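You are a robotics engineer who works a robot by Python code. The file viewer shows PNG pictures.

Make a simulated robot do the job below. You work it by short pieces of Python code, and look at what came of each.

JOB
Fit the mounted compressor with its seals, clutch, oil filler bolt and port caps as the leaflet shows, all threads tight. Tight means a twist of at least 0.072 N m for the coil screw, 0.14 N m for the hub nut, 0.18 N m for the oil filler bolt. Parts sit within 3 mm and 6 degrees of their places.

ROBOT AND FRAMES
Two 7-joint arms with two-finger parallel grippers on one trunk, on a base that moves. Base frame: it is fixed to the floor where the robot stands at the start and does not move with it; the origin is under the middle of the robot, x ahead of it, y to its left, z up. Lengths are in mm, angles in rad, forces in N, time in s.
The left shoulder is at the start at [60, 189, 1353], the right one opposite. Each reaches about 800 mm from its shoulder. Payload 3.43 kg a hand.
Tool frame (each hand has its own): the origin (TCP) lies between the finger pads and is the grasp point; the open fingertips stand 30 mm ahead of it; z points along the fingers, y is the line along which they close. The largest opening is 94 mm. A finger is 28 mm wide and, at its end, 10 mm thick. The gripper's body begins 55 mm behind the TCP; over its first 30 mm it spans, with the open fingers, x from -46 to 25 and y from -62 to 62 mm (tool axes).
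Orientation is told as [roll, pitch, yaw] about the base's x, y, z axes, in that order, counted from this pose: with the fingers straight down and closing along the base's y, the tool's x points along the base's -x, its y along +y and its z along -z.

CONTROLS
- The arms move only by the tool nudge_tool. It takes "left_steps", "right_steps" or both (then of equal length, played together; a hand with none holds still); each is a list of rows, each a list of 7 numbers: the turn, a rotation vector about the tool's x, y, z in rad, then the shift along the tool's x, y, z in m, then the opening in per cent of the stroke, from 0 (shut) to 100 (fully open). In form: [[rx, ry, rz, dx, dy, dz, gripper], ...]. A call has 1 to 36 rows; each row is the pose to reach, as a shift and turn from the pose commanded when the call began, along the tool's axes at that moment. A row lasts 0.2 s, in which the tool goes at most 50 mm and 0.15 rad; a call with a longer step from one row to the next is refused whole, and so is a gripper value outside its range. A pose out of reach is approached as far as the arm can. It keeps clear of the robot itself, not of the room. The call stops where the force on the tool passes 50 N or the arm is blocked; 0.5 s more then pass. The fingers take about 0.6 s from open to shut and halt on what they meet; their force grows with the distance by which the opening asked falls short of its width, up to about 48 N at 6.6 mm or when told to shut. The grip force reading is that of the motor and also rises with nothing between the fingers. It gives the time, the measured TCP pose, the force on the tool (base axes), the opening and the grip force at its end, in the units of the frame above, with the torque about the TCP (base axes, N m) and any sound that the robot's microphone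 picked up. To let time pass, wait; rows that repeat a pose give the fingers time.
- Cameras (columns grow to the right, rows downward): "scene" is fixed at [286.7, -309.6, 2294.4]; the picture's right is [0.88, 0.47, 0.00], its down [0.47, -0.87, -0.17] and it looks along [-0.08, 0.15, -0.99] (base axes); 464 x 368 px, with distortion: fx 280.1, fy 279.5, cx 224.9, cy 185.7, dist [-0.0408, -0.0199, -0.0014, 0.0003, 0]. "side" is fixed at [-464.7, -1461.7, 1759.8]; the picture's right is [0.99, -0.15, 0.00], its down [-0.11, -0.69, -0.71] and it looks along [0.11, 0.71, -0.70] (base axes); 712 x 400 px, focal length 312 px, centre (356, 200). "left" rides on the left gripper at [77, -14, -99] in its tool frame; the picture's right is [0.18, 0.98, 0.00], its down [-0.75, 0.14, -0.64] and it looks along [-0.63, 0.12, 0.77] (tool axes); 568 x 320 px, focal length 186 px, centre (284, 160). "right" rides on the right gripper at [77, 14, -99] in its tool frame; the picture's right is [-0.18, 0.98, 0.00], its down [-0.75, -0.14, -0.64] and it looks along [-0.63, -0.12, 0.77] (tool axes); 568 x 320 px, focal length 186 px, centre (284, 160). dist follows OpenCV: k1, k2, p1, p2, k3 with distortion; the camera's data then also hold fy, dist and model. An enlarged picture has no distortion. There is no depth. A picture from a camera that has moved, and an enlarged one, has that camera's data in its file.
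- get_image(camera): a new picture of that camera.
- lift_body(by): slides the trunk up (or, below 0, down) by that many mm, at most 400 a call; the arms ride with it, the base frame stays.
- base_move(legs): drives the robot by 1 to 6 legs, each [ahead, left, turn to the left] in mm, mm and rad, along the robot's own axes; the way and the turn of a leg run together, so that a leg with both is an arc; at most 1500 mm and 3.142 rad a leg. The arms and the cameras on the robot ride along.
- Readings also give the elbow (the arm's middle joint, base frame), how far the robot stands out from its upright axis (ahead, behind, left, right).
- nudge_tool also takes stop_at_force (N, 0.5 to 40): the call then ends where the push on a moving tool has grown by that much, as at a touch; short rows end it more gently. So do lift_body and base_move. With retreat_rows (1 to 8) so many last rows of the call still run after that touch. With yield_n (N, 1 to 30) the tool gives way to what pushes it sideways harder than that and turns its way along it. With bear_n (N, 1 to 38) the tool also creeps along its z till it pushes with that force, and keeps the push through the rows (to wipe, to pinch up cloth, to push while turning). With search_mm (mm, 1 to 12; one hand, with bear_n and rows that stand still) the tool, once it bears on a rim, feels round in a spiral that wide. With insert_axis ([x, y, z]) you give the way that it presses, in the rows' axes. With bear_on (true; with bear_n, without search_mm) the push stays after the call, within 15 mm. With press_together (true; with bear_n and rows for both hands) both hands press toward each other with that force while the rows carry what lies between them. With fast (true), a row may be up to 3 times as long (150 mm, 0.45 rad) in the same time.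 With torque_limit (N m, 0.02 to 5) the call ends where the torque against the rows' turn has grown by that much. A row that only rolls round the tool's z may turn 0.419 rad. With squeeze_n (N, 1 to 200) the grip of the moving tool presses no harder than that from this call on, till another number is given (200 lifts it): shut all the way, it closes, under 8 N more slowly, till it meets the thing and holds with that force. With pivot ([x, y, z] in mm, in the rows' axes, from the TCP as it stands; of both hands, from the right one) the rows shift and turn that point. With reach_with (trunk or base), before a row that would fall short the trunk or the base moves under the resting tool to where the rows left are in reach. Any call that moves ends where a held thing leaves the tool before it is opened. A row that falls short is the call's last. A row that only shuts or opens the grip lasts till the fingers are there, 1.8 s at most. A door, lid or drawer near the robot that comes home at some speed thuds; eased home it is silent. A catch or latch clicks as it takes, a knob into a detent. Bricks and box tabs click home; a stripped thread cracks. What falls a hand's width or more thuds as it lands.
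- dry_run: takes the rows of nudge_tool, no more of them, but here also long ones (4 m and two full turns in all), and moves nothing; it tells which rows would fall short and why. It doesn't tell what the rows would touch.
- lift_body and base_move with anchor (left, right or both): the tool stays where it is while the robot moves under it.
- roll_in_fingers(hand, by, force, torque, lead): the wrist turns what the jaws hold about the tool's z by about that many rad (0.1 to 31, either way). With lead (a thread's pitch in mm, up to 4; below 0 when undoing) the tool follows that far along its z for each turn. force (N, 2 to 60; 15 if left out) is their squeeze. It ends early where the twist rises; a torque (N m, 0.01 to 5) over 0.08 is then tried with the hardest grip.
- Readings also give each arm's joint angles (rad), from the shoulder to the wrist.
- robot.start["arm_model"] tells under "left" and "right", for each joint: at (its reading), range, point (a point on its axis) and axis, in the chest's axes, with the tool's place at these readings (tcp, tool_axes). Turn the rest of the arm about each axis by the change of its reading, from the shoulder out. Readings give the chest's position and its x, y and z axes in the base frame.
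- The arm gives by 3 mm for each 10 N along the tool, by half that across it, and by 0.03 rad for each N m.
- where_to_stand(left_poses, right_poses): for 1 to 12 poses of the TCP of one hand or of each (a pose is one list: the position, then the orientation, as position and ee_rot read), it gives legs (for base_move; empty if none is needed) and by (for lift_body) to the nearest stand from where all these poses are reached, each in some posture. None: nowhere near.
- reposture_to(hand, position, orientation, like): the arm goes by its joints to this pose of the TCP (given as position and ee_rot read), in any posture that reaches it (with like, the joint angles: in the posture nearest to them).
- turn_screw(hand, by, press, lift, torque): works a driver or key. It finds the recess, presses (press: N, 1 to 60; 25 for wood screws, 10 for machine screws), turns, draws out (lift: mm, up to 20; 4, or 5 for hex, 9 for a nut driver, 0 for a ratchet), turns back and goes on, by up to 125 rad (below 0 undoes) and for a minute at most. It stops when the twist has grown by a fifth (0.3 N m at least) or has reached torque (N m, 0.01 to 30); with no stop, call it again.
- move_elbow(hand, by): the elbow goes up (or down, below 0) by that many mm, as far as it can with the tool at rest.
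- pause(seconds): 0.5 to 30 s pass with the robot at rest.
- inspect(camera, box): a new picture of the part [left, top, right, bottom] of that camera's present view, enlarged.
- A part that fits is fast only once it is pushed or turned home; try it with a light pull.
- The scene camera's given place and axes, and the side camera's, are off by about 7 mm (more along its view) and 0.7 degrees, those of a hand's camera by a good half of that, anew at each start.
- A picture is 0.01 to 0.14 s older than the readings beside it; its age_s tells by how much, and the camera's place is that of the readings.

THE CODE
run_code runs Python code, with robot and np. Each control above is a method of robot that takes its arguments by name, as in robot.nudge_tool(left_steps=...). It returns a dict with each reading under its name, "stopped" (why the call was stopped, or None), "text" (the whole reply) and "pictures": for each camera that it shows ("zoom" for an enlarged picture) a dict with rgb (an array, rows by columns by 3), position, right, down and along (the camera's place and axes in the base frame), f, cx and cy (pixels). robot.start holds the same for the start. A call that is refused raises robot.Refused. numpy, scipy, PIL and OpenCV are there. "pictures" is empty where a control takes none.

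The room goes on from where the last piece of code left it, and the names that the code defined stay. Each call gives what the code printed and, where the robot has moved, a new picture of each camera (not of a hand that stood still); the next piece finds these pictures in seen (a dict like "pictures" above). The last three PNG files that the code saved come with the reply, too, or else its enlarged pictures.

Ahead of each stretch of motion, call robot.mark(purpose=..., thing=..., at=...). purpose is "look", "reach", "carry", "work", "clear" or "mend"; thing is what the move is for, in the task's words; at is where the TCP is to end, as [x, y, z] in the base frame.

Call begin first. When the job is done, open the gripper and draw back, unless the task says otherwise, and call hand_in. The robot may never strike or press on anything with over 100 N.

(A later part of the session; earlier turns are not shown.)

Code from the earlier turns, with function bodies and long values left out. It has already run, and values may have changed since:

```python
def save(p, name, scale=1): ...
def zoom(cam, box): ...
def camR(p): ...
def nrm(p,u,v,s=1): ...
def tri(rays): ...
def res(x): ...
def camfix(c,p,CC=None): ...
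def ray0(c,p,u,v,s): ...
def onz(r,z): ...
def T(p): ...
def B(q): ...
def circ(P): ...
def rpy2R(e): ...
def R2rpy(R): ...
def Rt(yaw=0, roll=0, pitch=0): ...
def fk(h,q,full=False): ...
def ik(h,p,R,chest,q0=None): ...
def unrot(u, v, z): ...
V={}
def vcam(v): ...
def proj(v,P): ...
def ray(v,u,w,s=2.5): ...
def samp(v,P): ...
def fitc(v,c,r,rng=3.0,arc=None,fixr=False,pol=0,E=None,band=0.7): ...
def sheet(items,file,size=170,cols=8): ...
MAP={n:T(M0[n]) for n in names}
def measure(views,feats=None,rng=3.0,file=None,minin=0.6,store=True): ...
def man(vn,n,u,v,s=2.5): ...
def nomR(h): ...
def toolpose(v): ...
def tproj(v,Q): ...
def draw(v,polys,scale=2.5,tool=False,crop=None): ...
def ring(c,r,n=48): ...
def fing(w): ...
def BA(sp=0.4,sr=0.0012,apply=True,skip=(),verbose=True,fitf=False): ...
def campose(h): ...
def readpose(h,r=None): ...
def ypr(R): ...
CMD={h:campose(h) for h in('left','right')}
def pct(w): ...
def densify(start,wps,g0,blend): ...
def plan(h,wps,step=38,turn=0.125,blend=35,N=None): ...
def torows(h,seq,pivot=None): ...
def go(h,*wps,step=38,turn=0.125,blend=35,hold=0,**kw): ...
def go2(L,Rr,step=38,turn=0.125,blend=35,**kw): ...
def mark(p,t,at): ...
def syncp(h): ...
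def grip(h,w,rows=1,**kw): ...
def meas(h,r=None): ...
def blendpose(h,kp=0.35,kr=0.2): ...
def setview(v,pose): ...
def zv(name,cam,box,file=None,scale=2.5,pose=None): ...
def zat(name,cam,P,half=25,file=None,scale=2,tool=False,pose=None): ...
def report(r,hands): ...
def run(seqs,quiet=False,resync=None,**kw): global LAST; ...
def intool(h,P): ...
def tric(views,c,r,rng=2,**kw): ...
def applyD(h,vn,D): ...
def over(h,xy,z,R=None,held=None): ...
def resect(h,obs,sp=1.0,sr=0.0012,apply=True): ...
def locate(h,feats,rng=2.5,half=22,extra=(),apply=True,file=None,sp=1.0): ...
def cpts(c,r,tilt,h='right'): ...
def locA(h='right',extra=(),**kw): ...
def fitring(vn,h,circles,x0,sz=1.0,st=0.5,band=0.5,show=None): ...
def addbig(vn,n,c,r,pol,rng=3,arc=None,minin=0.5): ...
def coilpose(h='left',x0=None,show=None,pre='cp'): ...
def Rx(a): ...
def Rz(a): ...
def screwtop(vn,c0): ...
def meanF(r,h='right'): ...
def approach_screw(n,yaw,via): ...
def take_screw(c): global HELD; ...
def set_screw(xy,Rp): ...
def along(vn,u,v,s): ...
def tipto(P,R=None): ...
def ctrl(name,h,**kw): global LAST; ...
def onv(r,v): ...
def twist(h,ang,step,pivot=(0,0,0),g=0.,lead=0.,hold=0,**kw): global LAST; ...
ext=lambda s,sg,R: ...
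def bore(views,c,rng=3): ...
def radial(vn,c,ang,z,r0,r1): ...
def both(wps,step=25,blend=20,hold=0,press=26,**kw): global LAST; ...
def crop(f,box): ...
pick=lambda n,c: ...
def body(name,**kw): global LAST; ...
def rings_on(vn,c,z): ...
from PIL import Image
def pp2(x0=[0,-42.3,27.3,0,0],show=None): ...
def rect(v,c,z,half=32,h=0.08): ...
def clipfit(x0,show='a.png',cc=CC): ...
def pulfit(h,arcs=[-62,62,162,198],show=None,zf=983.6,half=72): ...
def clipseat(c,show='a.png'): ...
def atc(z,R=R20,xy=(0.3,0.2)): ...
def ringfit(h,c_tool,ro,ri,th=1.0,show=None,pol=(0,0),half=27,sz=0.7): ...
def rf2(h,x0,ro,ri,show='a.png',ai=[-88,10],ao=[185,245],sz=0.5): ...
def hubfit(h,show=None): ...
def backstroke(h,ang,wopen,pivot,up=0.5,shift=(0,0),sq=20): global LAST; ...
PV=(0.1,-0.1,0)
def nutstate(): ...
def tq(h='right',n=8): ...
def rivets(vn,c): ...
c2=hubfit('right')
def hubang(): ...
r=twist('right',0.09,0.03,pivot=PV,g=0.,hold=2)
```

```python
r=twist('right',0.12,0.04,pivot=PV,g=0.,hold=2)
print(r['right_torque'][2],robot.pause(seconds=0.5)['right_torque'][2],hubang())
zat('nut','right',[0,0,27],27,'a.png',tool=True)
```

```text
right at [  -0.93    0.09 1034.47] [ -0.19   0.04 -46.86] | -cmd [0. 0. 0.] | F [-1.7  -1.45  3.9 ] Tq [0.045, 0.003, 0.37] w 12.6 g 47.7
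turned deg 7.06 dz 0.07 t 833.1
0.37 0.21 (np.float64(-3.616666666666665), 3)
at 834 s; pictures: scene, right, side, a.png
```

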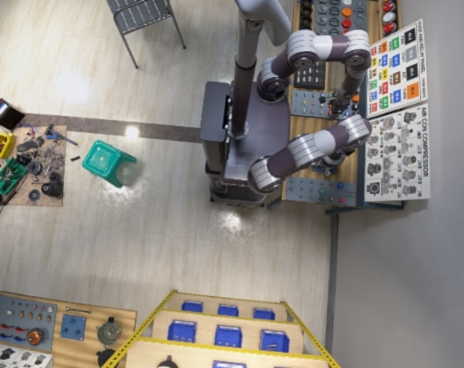

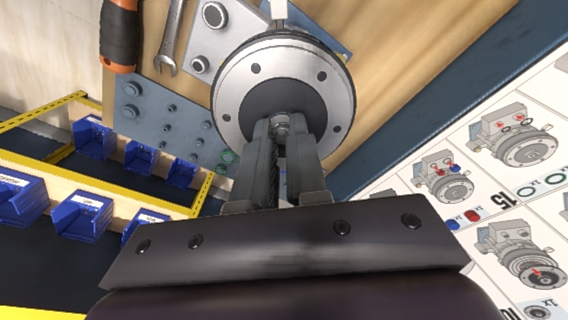

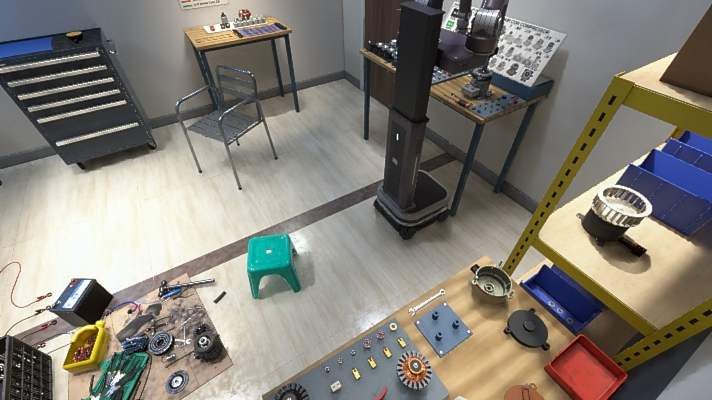

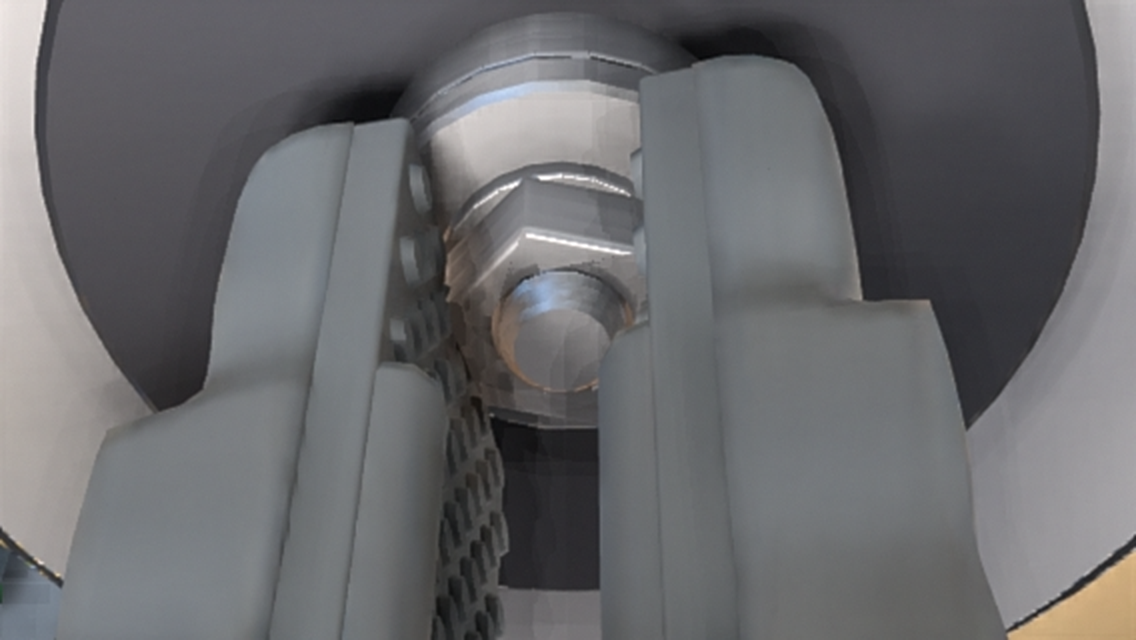

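```python
zv('rail','right',[60,110,520,320-0],'a.png',2)
v=V['rail'];print(v['rgb'].shape)
def tool_hit(vn,uv,axis,val,h='right',s=2):
    o,d=ray(vn,*uv,s);o=intool(h,o);d=d@CMD[h][1];return o+d*(val-o[axis])/d[axis]
zv('full','right',[0,0,568,320])
for uv in [(137,226),(425,195),(101,287),(470,262)]:
    print(uv,tool_hit('full',uv,2,-55,s=1).round(1),tool_hit('full',uv,0,25,s=1).round(1))
for uv in [(222,203),(222,214),(331,190),(332,202),(231,183),(325,172),(243,150),(315,133)]:
    print(uv,tool_hit('full',uv,0,14,s=1).round(1))
```

```text
(320, 568, 3)
(137, 226) [ 23.  -48.5 -55. ] [ 25.  -46.  -56.4]
(425, 195) [ 22.5  47.9 -55. ] [ 25.   46.3 -56.8]
(101, 287) [ -32.9 -115.3  -55. ] [ 25.  -44.7 -74.5]
(470, 262) [-33.7  83.  -55. ] [ 25.   45.5 -74.6]
(222, 203) [ 14.  -23.5 -41.8]
(222, 214) [ 14.  -22.  -47.4]
(331, 190) [ 14.   22.5 -41.9]
(332, 202) [ 14.   21.8 -47.6]
(231, 183) [ 14.  -22.  -30.5]
(325, 172) [ 14.   21.9 -31.5]
(243, 150) [ 14.  -20.5  -5.1]
(315, 133) [14.  21.7  0.8]
at 834 s; pictures: a.png
```

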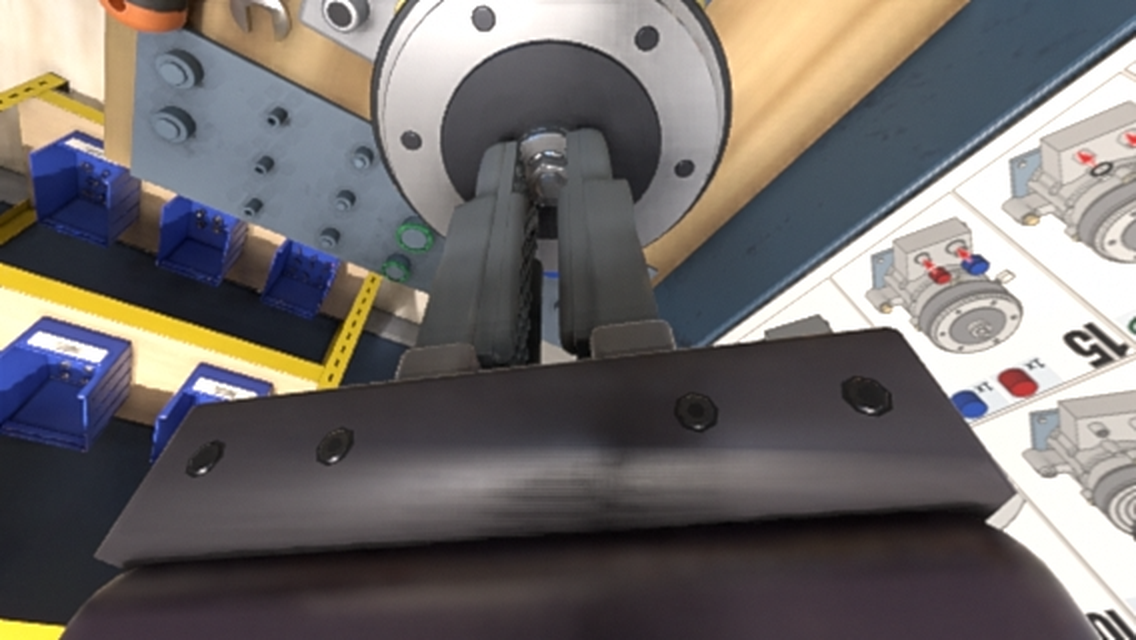

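```python
mark('clear','hub nut',CMD['right'][0]+[0,0,20])
grip('right',23,rows=2)
p0=CMD['right'][0].copy();Rs=Rt(-13)
ps=np.r_[MAP['cu'][:2]-(Rs@np.array([-5.,0,30]))[:2],885.6];print(ps)
mark('reach','copper washer',ps)
r=go('right',(p0+[0,0,20],CMD['right'][1],pct(23)),([16,-110,1048],Rt(-22),pct(22)),(ps+[0,-6,95],Rs,pct(22)),(ps+[0,0,16],Rs,pct(22)),blend=22)
zat('rg','right',MAP['cu'],30,'b.png')
f=fitc('rg',MAP['cu'],7.9,3,arc=[-100,80]);print(f['c'],f['r'],f['inl'])
f=fitc('rg',MAP['cu'],4.4,3,arc=[90,260]);print(f['c'],f['r'],f['inl'])
locate('right',['cu','oil'],file='c.png')
```

```text
right at [   0.26    1.39 1034.25] [ -0.28   0.15 -47.09] | -cmd [ 1.2   1.3  -0.22] | F [-0.08 -0.18  0.5 ] Tq [0.02, -0.03, 0.0] w 23.6 g 0.1
[  22.08 -125.32  885.6 ]
right at [  21.69 -126.28  901.37] [  0.02   0.09 -13.55] | -cmd [-0.39 -0.96 -0.23] | F [0.84 0.19 1.  ] Tq [-0.016, 0.039, 0.0] w 22.4 g 0.1
[  27.8  -126.59  856.65] 7.990218544441371 1.0
[  27.75 -126.6   856.65] 4.349017891256962 1.0
['_cu', '_oil'] resect [-0.74  0.19  0.35] [ 0.01  0.07 -0.04] n 2 res 1.8 -> [  21.34 -125.12  901.95]
at 837 s; pictures: scene, right, side, b.png, c.png
```

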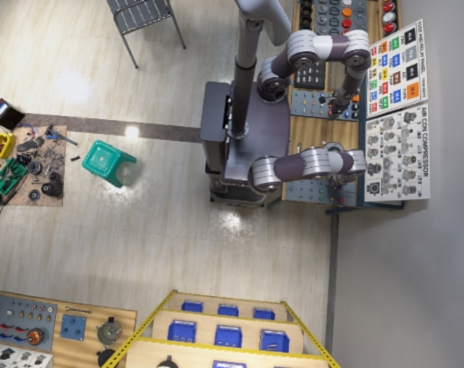

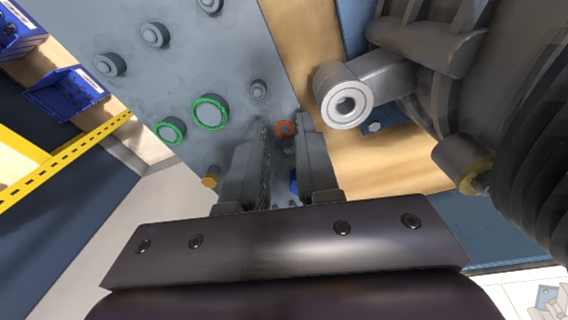

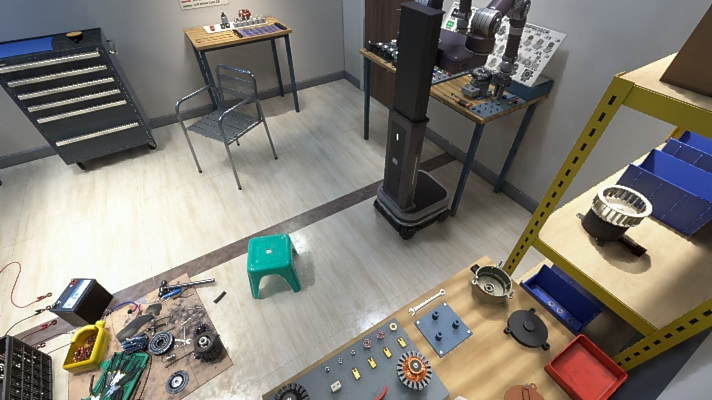

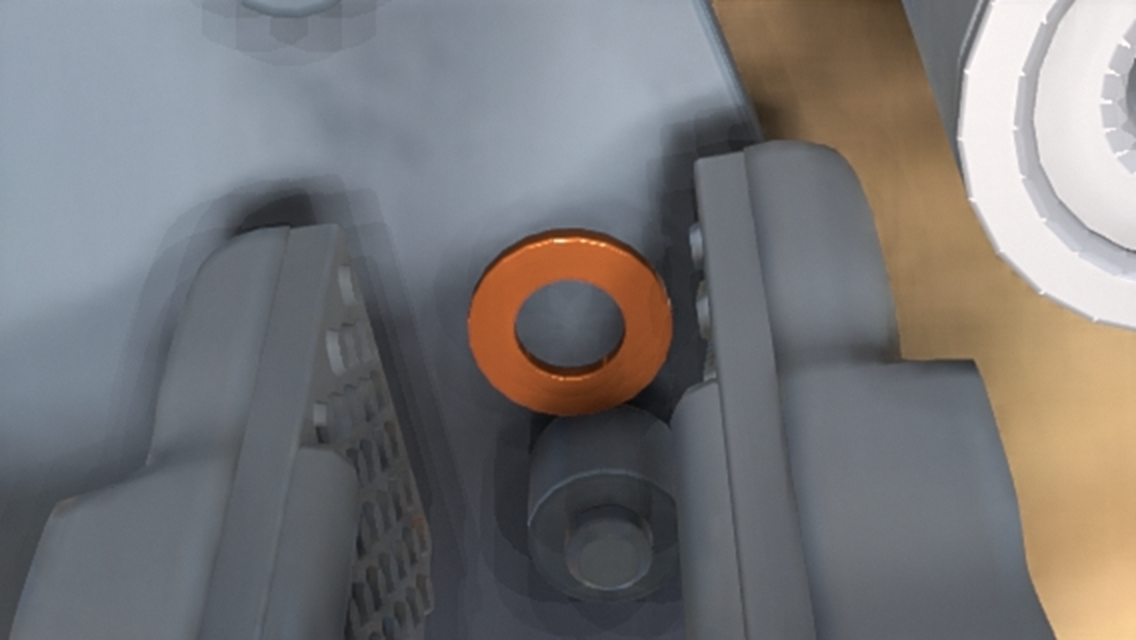

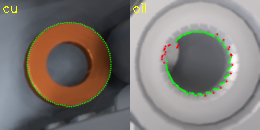

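```python
zat('boss','right',MAP['oil'],36,'a.png')
Image.fromarray(rect('boss',MAP['oil'],908.5,half=18,h=0.045)).save('c.png')
r=run({'right':[(ps+[0,0,d],Rs,pct(22)) for d in [12,8,4.5,2.6,1.6,0.8,0,-0.7,-1.4,-2.1,-2.8]]},stop_at_force=3)
zat('rg','right',MAP['cu'],27)
f=fitc('rg',MAP['cu'],4.4,3,arc=[100,250]);q=intool('right',f['c']);print(f['c'],f['r'],q)
if r['stopped'] and abs(CMD['right'][0][2]-886)<2:
    p1=CMD['right'][0]+Rs@np.array([0,q[1]+0.3,0.5]);Rs1=CMD['right'][1]
    r=run({'right':[(p1,Rs1,pct(22))]+[(p1,Rs1,0.)]*4},squeeze_n=12)
    x=rf2('right',np.r_[q[0],-0.3,29.2,0,0],7.95,4.36,ai=[-88,15],ao=[180,240],show=None)
```

```text
right at [  22.63 -125.64  886.38] [  0.11  -0.16 -13.55] | -cmd [ 0.55 -0.33  3.58] | F [-0.05 -1.39 -0.5 ] Tq [-0.021, -0.024, 0.0] w 22.4 g 0.0
NOTE stopped in row 10 (right hand): the force on the tool changed by as much as was asked; the commanded pose now lies on the row's line, as far along as the tool got ["stopped in row 10 (right hand): the force on the tool changed by as much as was asked; the commanded pose now lies on the row's line, as far along as the tool got"]
[  27.15 -127.21  856.65] 4.360771661154383 [-4.67 -0.52 29.74]
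right at [  23.21 -125.75  886.35] [ -0.04   0.05 -13.53] | -cmd [0.62 0.11 0.47] | F [ 0.37 -0.92  0.1 ] Tq [-0.003, -0.032, -0.02] w 14.2 g 14.2
ring in tool [-3.84 -0.54 29.19] tilt [ 0.03 -0.16] rms 0.297
at 841 s; pictures: scene, right, side, a.png, c.png, b.png
```

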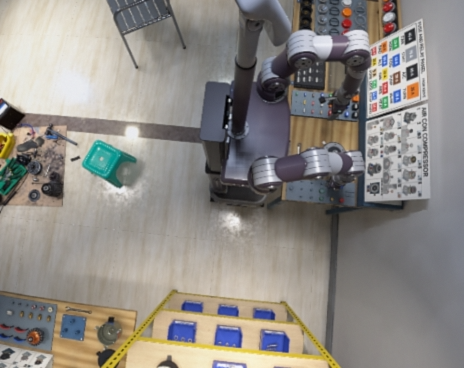

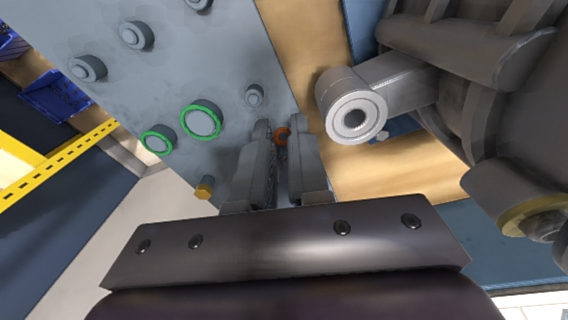

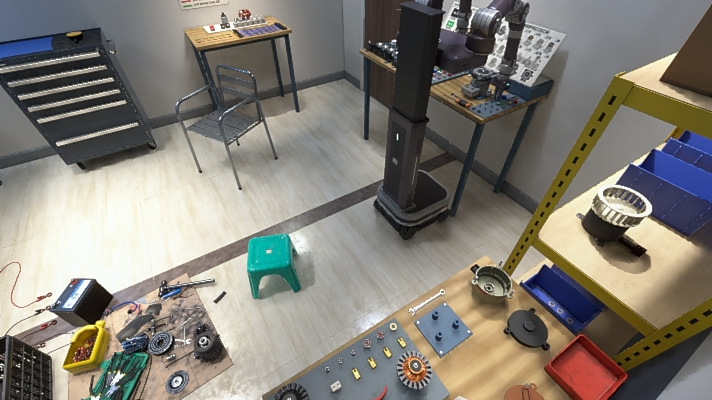

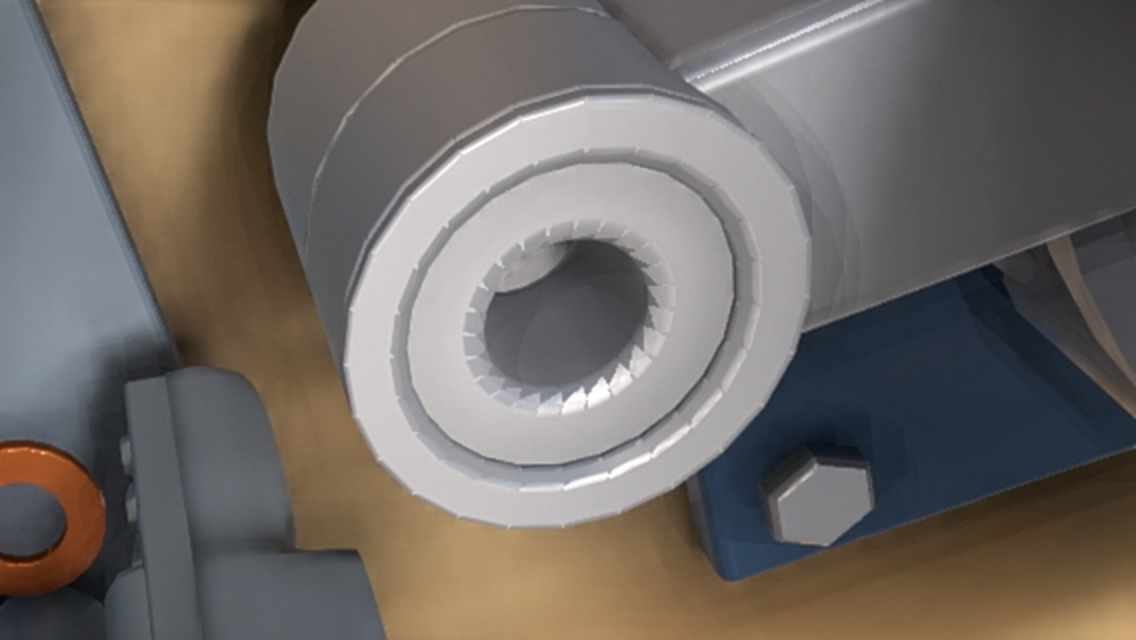

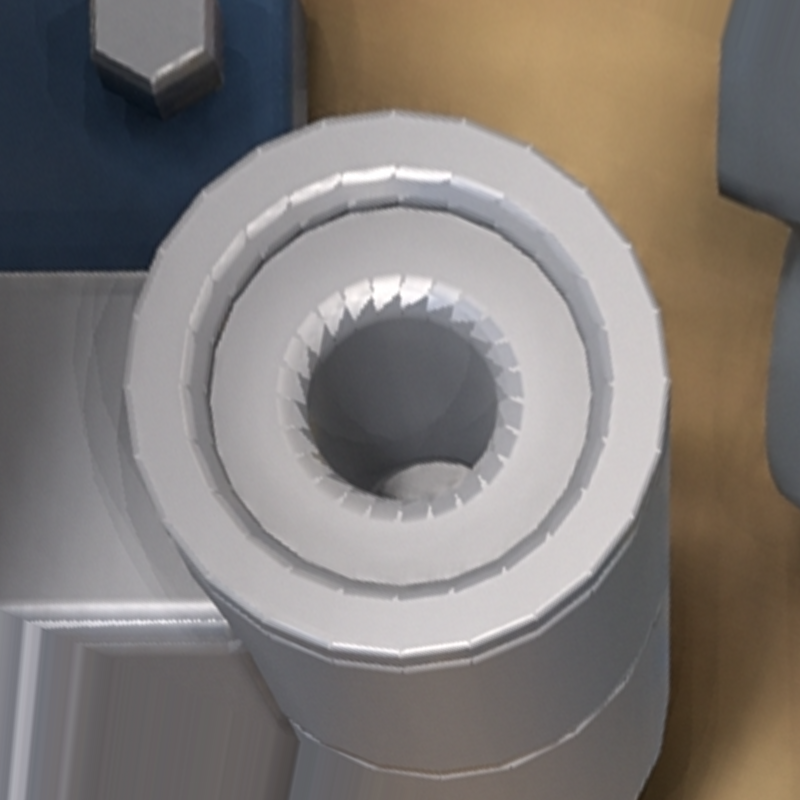

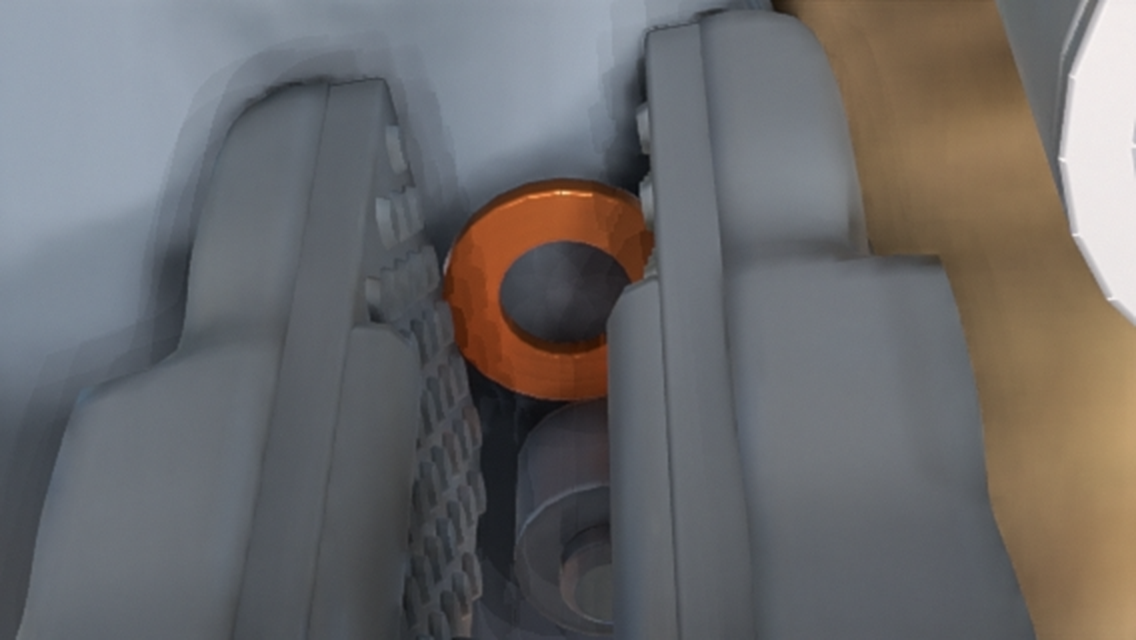

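```python
x=rf2('right',np.r_[-2.7,-0.3,29.2,0,0],7.95,4.36,ai=[-88,15],ao=[180,240],show=None)
HELD=x[:3].copy()
R90=Rt(90)
t=over('right',MAP['oil'],944.,R90);print(t)
mark('carry','copper washer',t)
r=go('right',(p1+[0,-1,40],Rs,0.),([18,-126,952],Rt(25),0.),([6,-108,956],Rt(78),0.),(np.r_[t[:2]+[0,-3],953],R90,0.),(t,R90,0.),step=30,turn=0.14,blend=10)
x=rf2('right',x,7.95,4.36,ai=[-88,15],ao=[180,240])
zat('boss','right',MAP['oil'],27,'c.png')
for z in [908.5,909.7,911]:
    f=fitc('boss',np.r_[MAP['oil'][:2],z],9.6,2.5,arc=[215,310]);print(z,f and (f['c'],f['r'],f['inl']))
```

```text
ring in tool [-3.11 -0.11 29.19] tilt [ 0.08 -0.1 ] rms 0.024
[ -0.91 -85.58 944.  ]
right at [ -1.7  -86.03 942.01] [ 0.11 -0.26 90.23] | -cmd [-0.79 -0.45 -1.99] | F [ 0.05 -0.13 -1.2 ] Tq [0.033, -0.025, 0.0] w 14.4 g 13.4
ring in tool [-3.06 -0.08 29.2 ] tilt [ 0.02 -0.05] rms 0.077
908.5 (array([  0.42, -80.3 , 908.5 ]), np.float64(10.021847825649292), np.float64(0.5483870967741935))
909.7 (array([  0.23, -81.56, 909.7 ]), np.float64(9.446175773267612), np.float64(0.5483870967741935))
911 (array([ -0.14, -83.9 , 911.  ]), np.float64(8.018154159611539), np.float64(0.6451612903225806))
at 845 s; pictures: scene, right, side, b.png, a.png, c.png
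```

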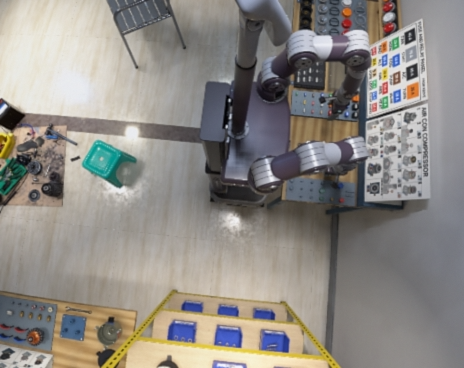

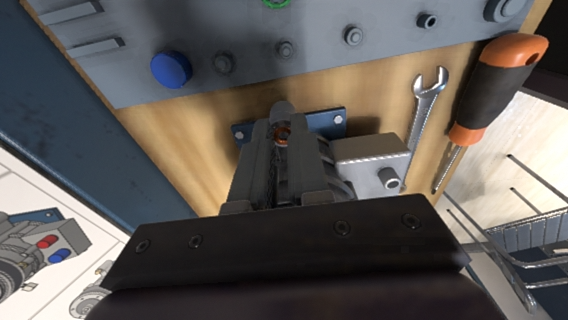

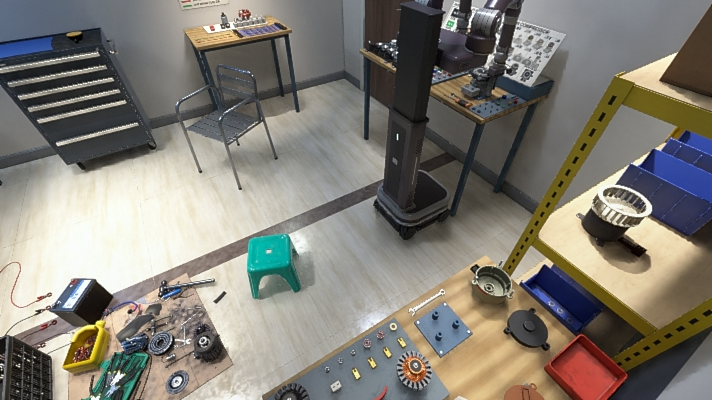

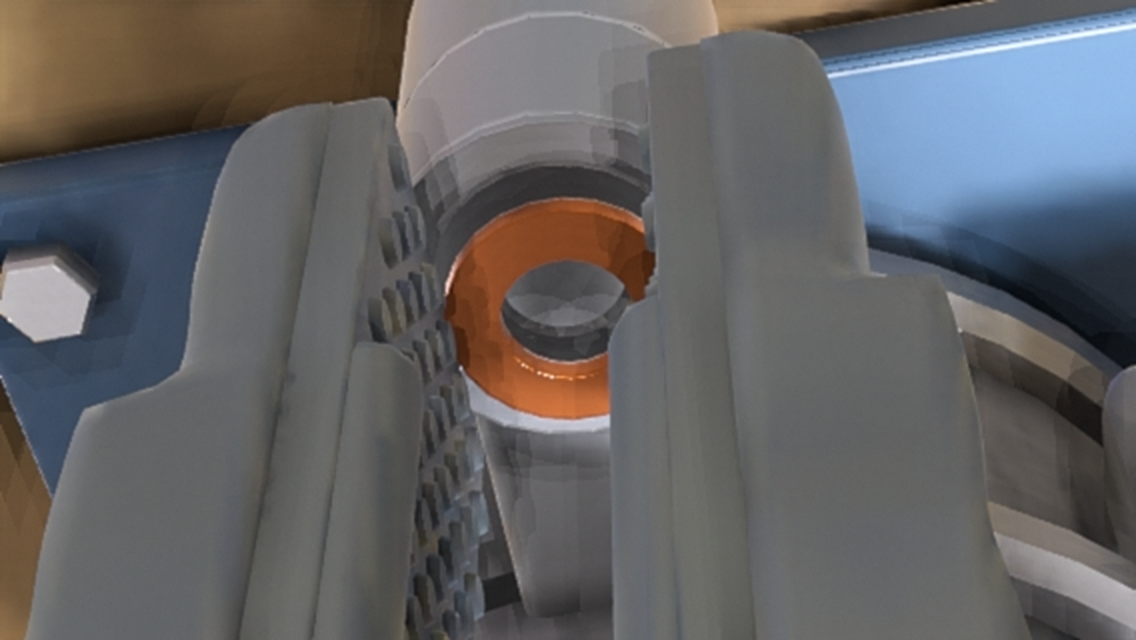

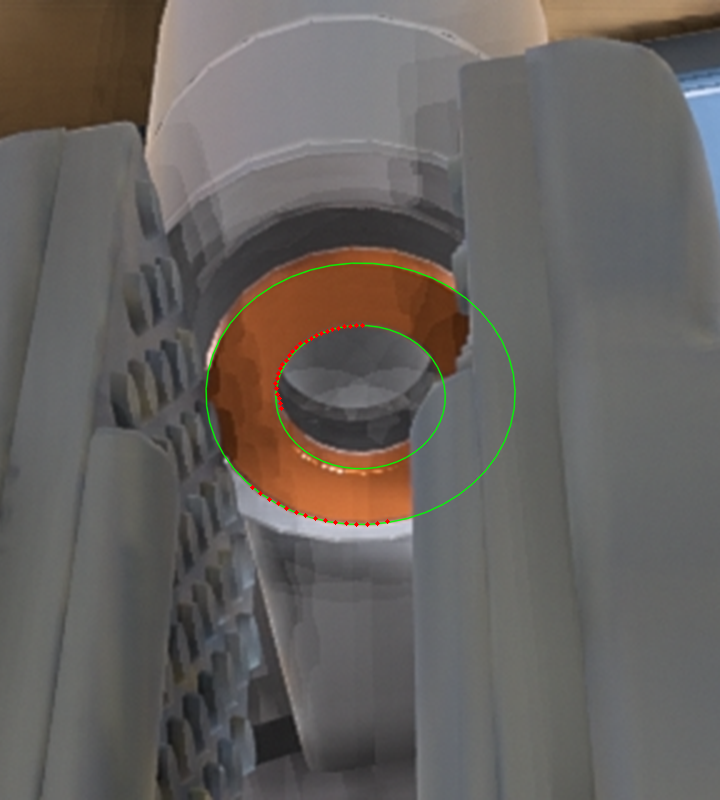

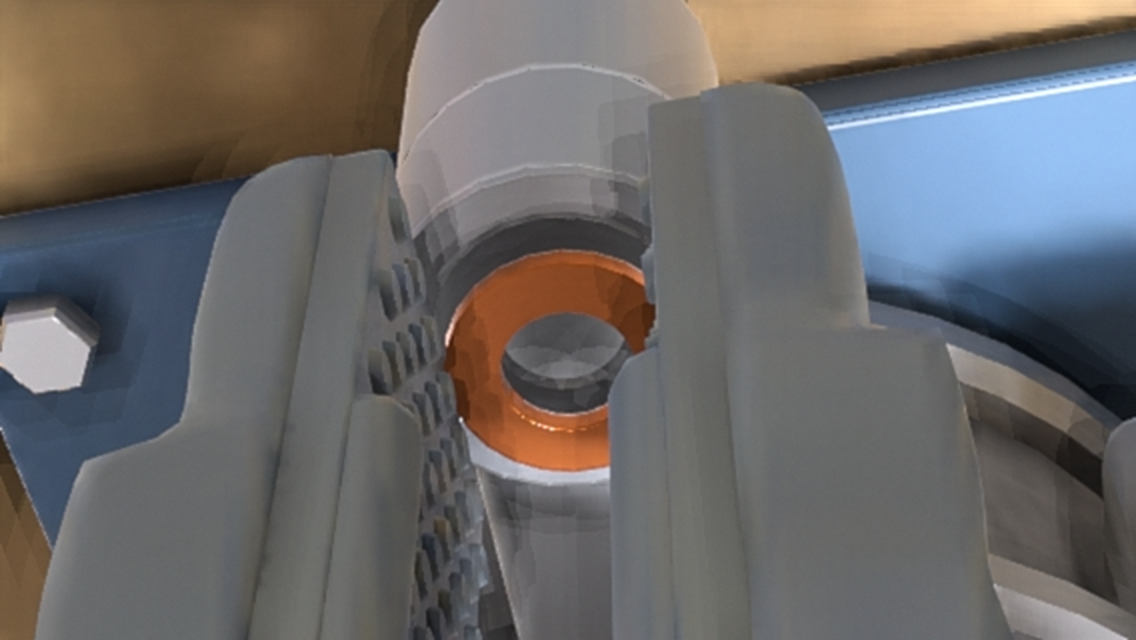

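```python
for z in [910.7,911.7,912.7]:
    f=fitc('boss',np.r_[0,-83,z],12.1,2.0,arc=[60,110,225,295],band=0.5);print(z,f and (f['c'],f['r'],f['inl']))
print(CMD['right'][0]+R90@x[:3])
im=rect('boss',[0,-83],911.7,half=16,h=0.04)
Image.fromarray(im).save('a.png')
locate('right',['pD','oS'],file='c.png',apply=False)
```

```text
910.7 (array([ -0.21, -82.82, 910.7 ]), np.float64(12.144814991927566), np.float64(0.5897435897435898))
911.7 (array([ -0.41, -83.4 , 911.7 ]), np.float64(12.023230047246242), np.float64(0.6410256410256411))
912.7 (array([ -0.5 , -84.04, 912.7 ]), np.float64(11.956326808268026), np.float64(0.5897435897435898))
[ -0.83 -82.52 914.8 ]
['_pD'] resect [-0.26 -0.52 -0.45] [-0. -0.  0.] n 1 res 0.1 -> [ -1.17 -86.1  943.55]
at 845 s; pictures: a.png, c.png
```

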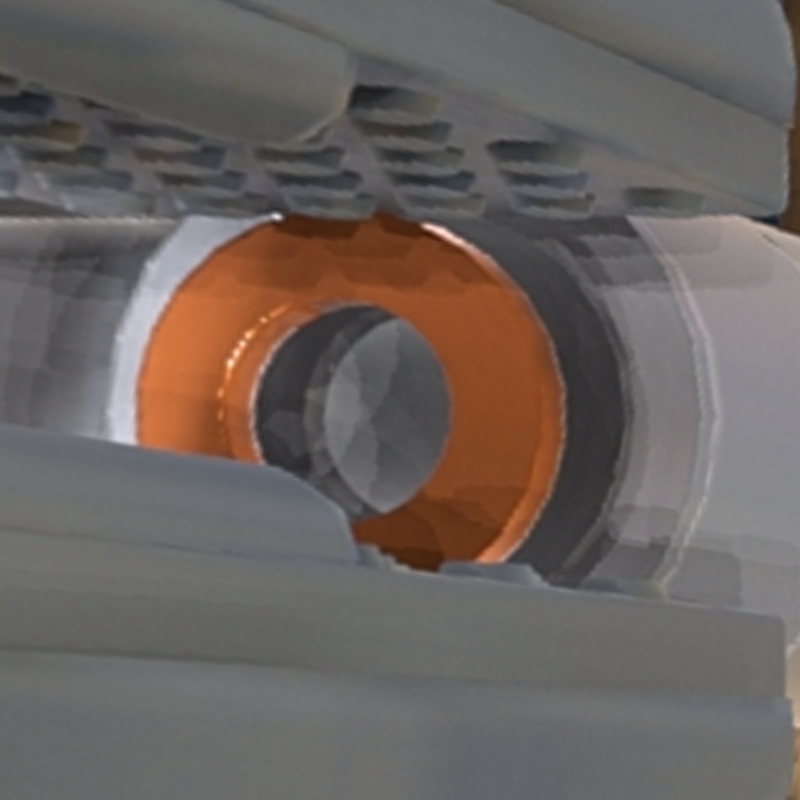

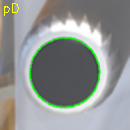

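```python
t2=t+[0.5,-0.45,0]
mark('carry','copper washer',t2-[0,0,3])
r=run({'right':[(t2-[0,0,d],R90,0.) for d in np.arange(0.4,8,0.6)]},stop_at_force=2.5)
zat('boss','right',x[:3],27,'b.png',tool=True)
w=CMD['right'][0]+CMD['right'][1]@x[:3]
for dz in [-1.5,-2.0,-2.5]:
    f=fitc('boss',w+[0,0,dz],12.1,2.0,arc=[70,110,225,295],band=0.5);print(dz,f and (f['c']-w,f['r'],f['inl']))
```

```text
right at [ -0.43 -87.29 941.55] [-0.   -0.25 90.1 ] | -cmd [-0.02 -1.26  5.15] | F [ 0.18 -0.08 -0.2 ] Tq [-0.022, -0.001, -0.01] w 14.4 g 13.5
NOTE stopped in row 8 (right hand): the force on the tool changed by as much as was asked; the commanded pose now lies on the row's line, as far along as the tool got ["stopped in row 8 (right hand): the force on the tool changed by as much as was asked; the commanded pose now lies on the row's line, as far along as the tool got"]
-1.5 (array([ 0.03, -0.12, -1.5 ]), np.float64(11.913707259287179), np.float64(0.4722222222222222))
-2.0 (array([-0.06,  0.26, -2.  ]), np.float64(11.905970747232653), np.float64(0.5833333333333334))
-2.5 (array([-0.36,  0.67, -2.5 ]), np.float64(11.94434196579071), np.float64(0.75))
at 847 s; pictures: scene, side, b.png
```

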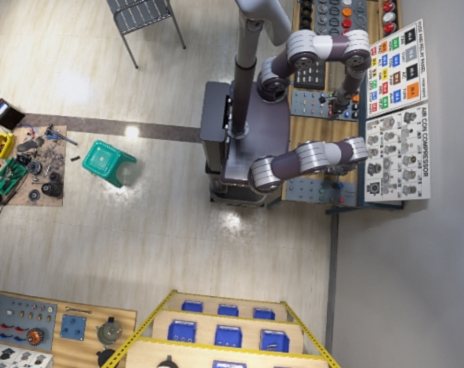

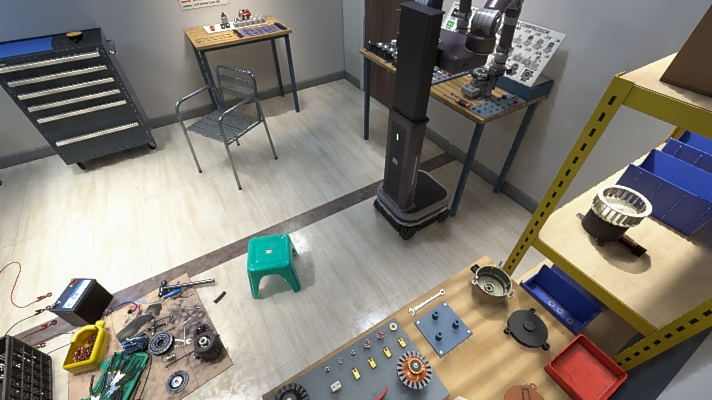

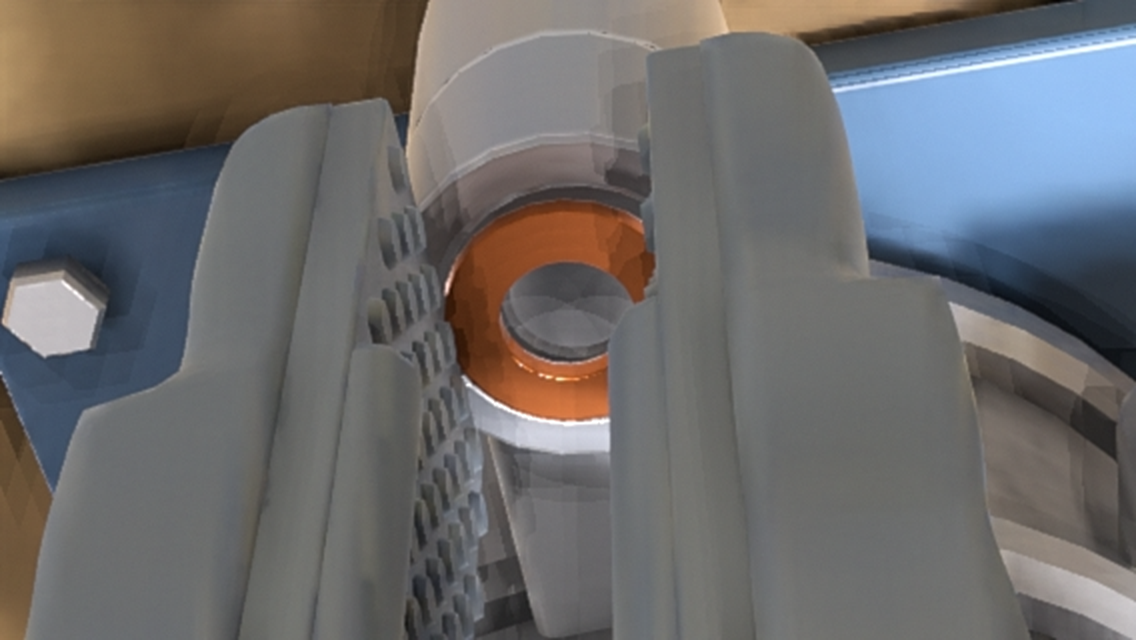

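```python
mark('clear','copper washer',CMD['right'][0]+[0,0,1])
p0=CMD['right'][0].copy()
r=run({'right':[(p0,CMD['right'][1],pct(21))]*2+[(p0+[0,0,1.0],CMD['right'][1],pct(22))]})
zat('boss','right',x[:3],27,'b.png',tool=True)
zat('ob','right',MAP['obolt'],27)
print(proj('boss',MAP['obolt']))
r=robot.inspect(camera='scene',box=[325,178,365,208]);a=r['pictures']['zoom']['rgb']
Image.fromarray(a).rotate(90,expand=True).resize((a.shape[0]*2,a.shape[1]*2),Image.LANCZOS).save('c.png')
```

```text
right at [ -0.36 -87.42 941.92] [ 0.09 -0.24 90.1 ] | -cmd [ 0.07 -0.13 -0.62] | F [ 0.06  0.41 -0.1 ] Tq [0.012, 0.028, -0.01] w 21.3 g 0.1
[ -429.9  -1189.23]
at 848 s; pictures: scene, right, side, b.png, c.png
```

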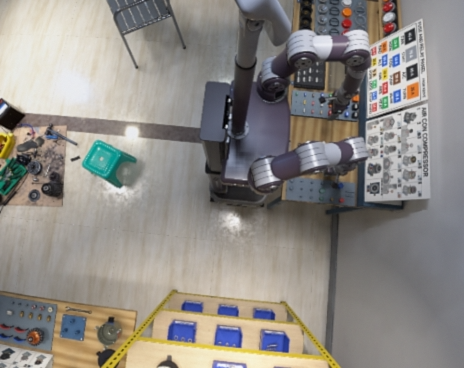

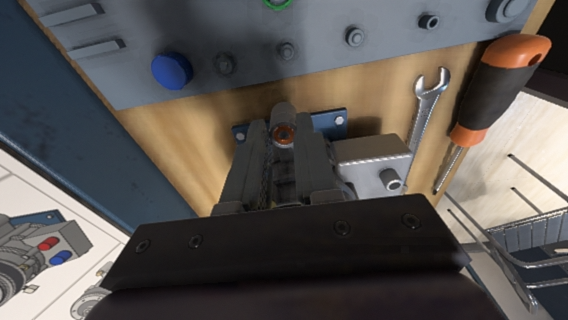

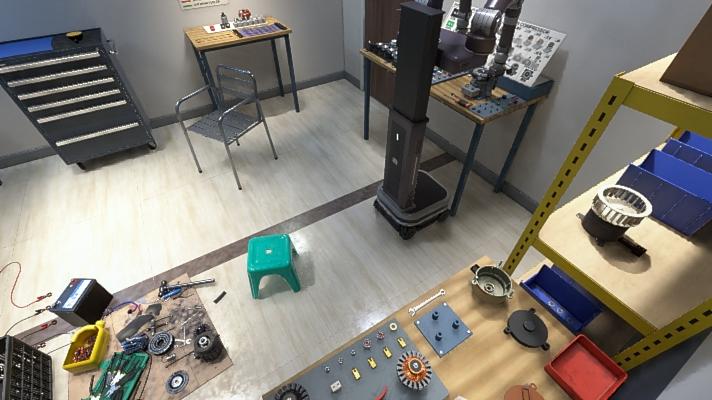

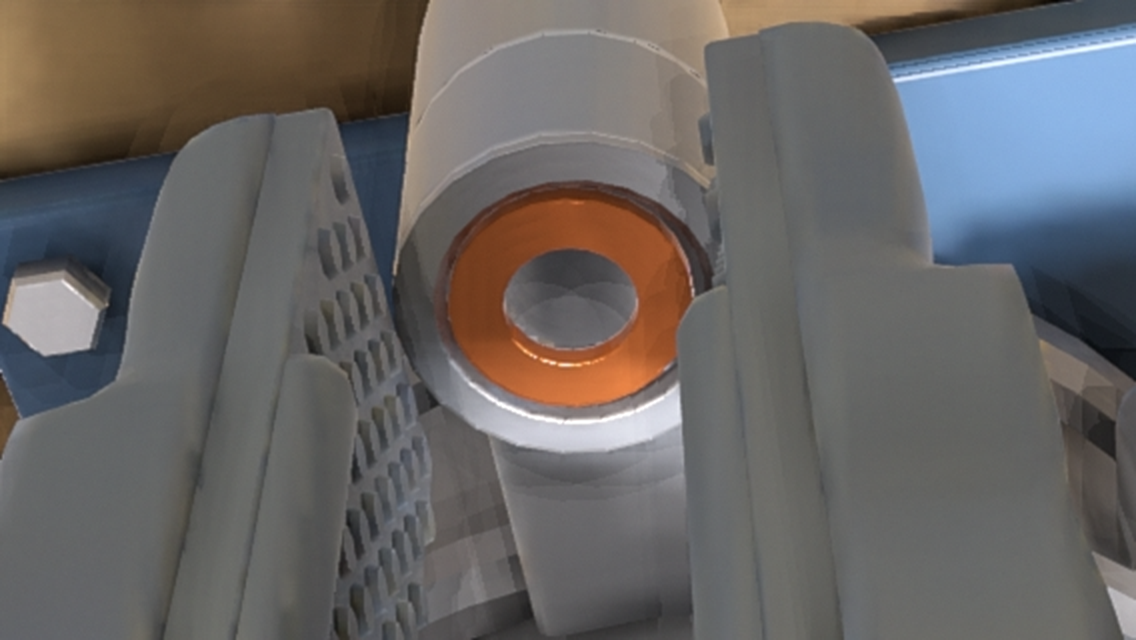

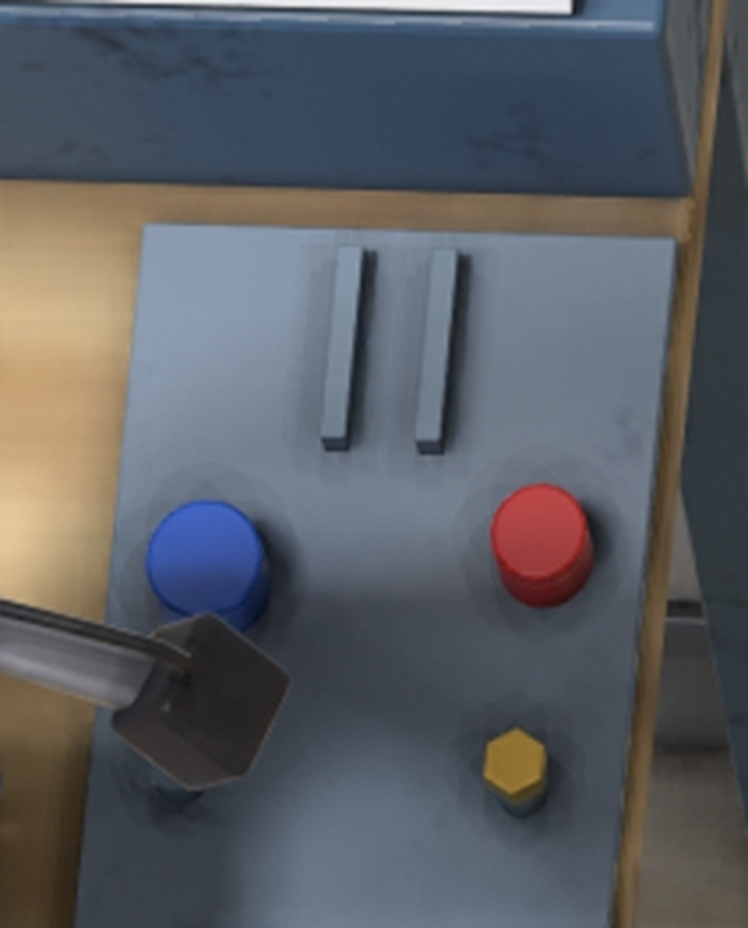

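```python
Rb=Rt(120)
pb=np.r_[MAP['obolt'][:2]-(Rb@np.array([-7.,0,25]))[:2],898.6];print(pb)
p0=CMD['right'][0].copy()
mark('reach','oil filler bolt',pb)
r=go('right',(p0+[0,-2,9],R90,pct(22)),([10,-125,952],Rt(97),pct(23)),(pb+[-2,6,38],Rt(117),pct(23)),(pb+[0,0,15],Rb,pct(23)),step=28,blend=14)
zat('ob','right',MAP['obolt'],27,'b.png')
Image.fromarray(rect('ob',MAP['obolt'],873.4,half=16,h=0.04)).save('a.png')
locate('right',['oil','pD'],apply=False)
zv('full','right',[0,0,568,320],'c.png',2)
```

```text
[  43.99 -215.2   898.6 ]
right at [  44.22 -215.06  912.98] [  0.19   0.   119.61] | -cmd [ 0.23  0.13 -0.62] | F [ 0.37 -0.92  0.1 ] Tq [0.012, 0.028, -0.02] w 23.3 g 0.1
[]
at 850 s; pictures: scene, right, side, b.png, a.png, c.png
```

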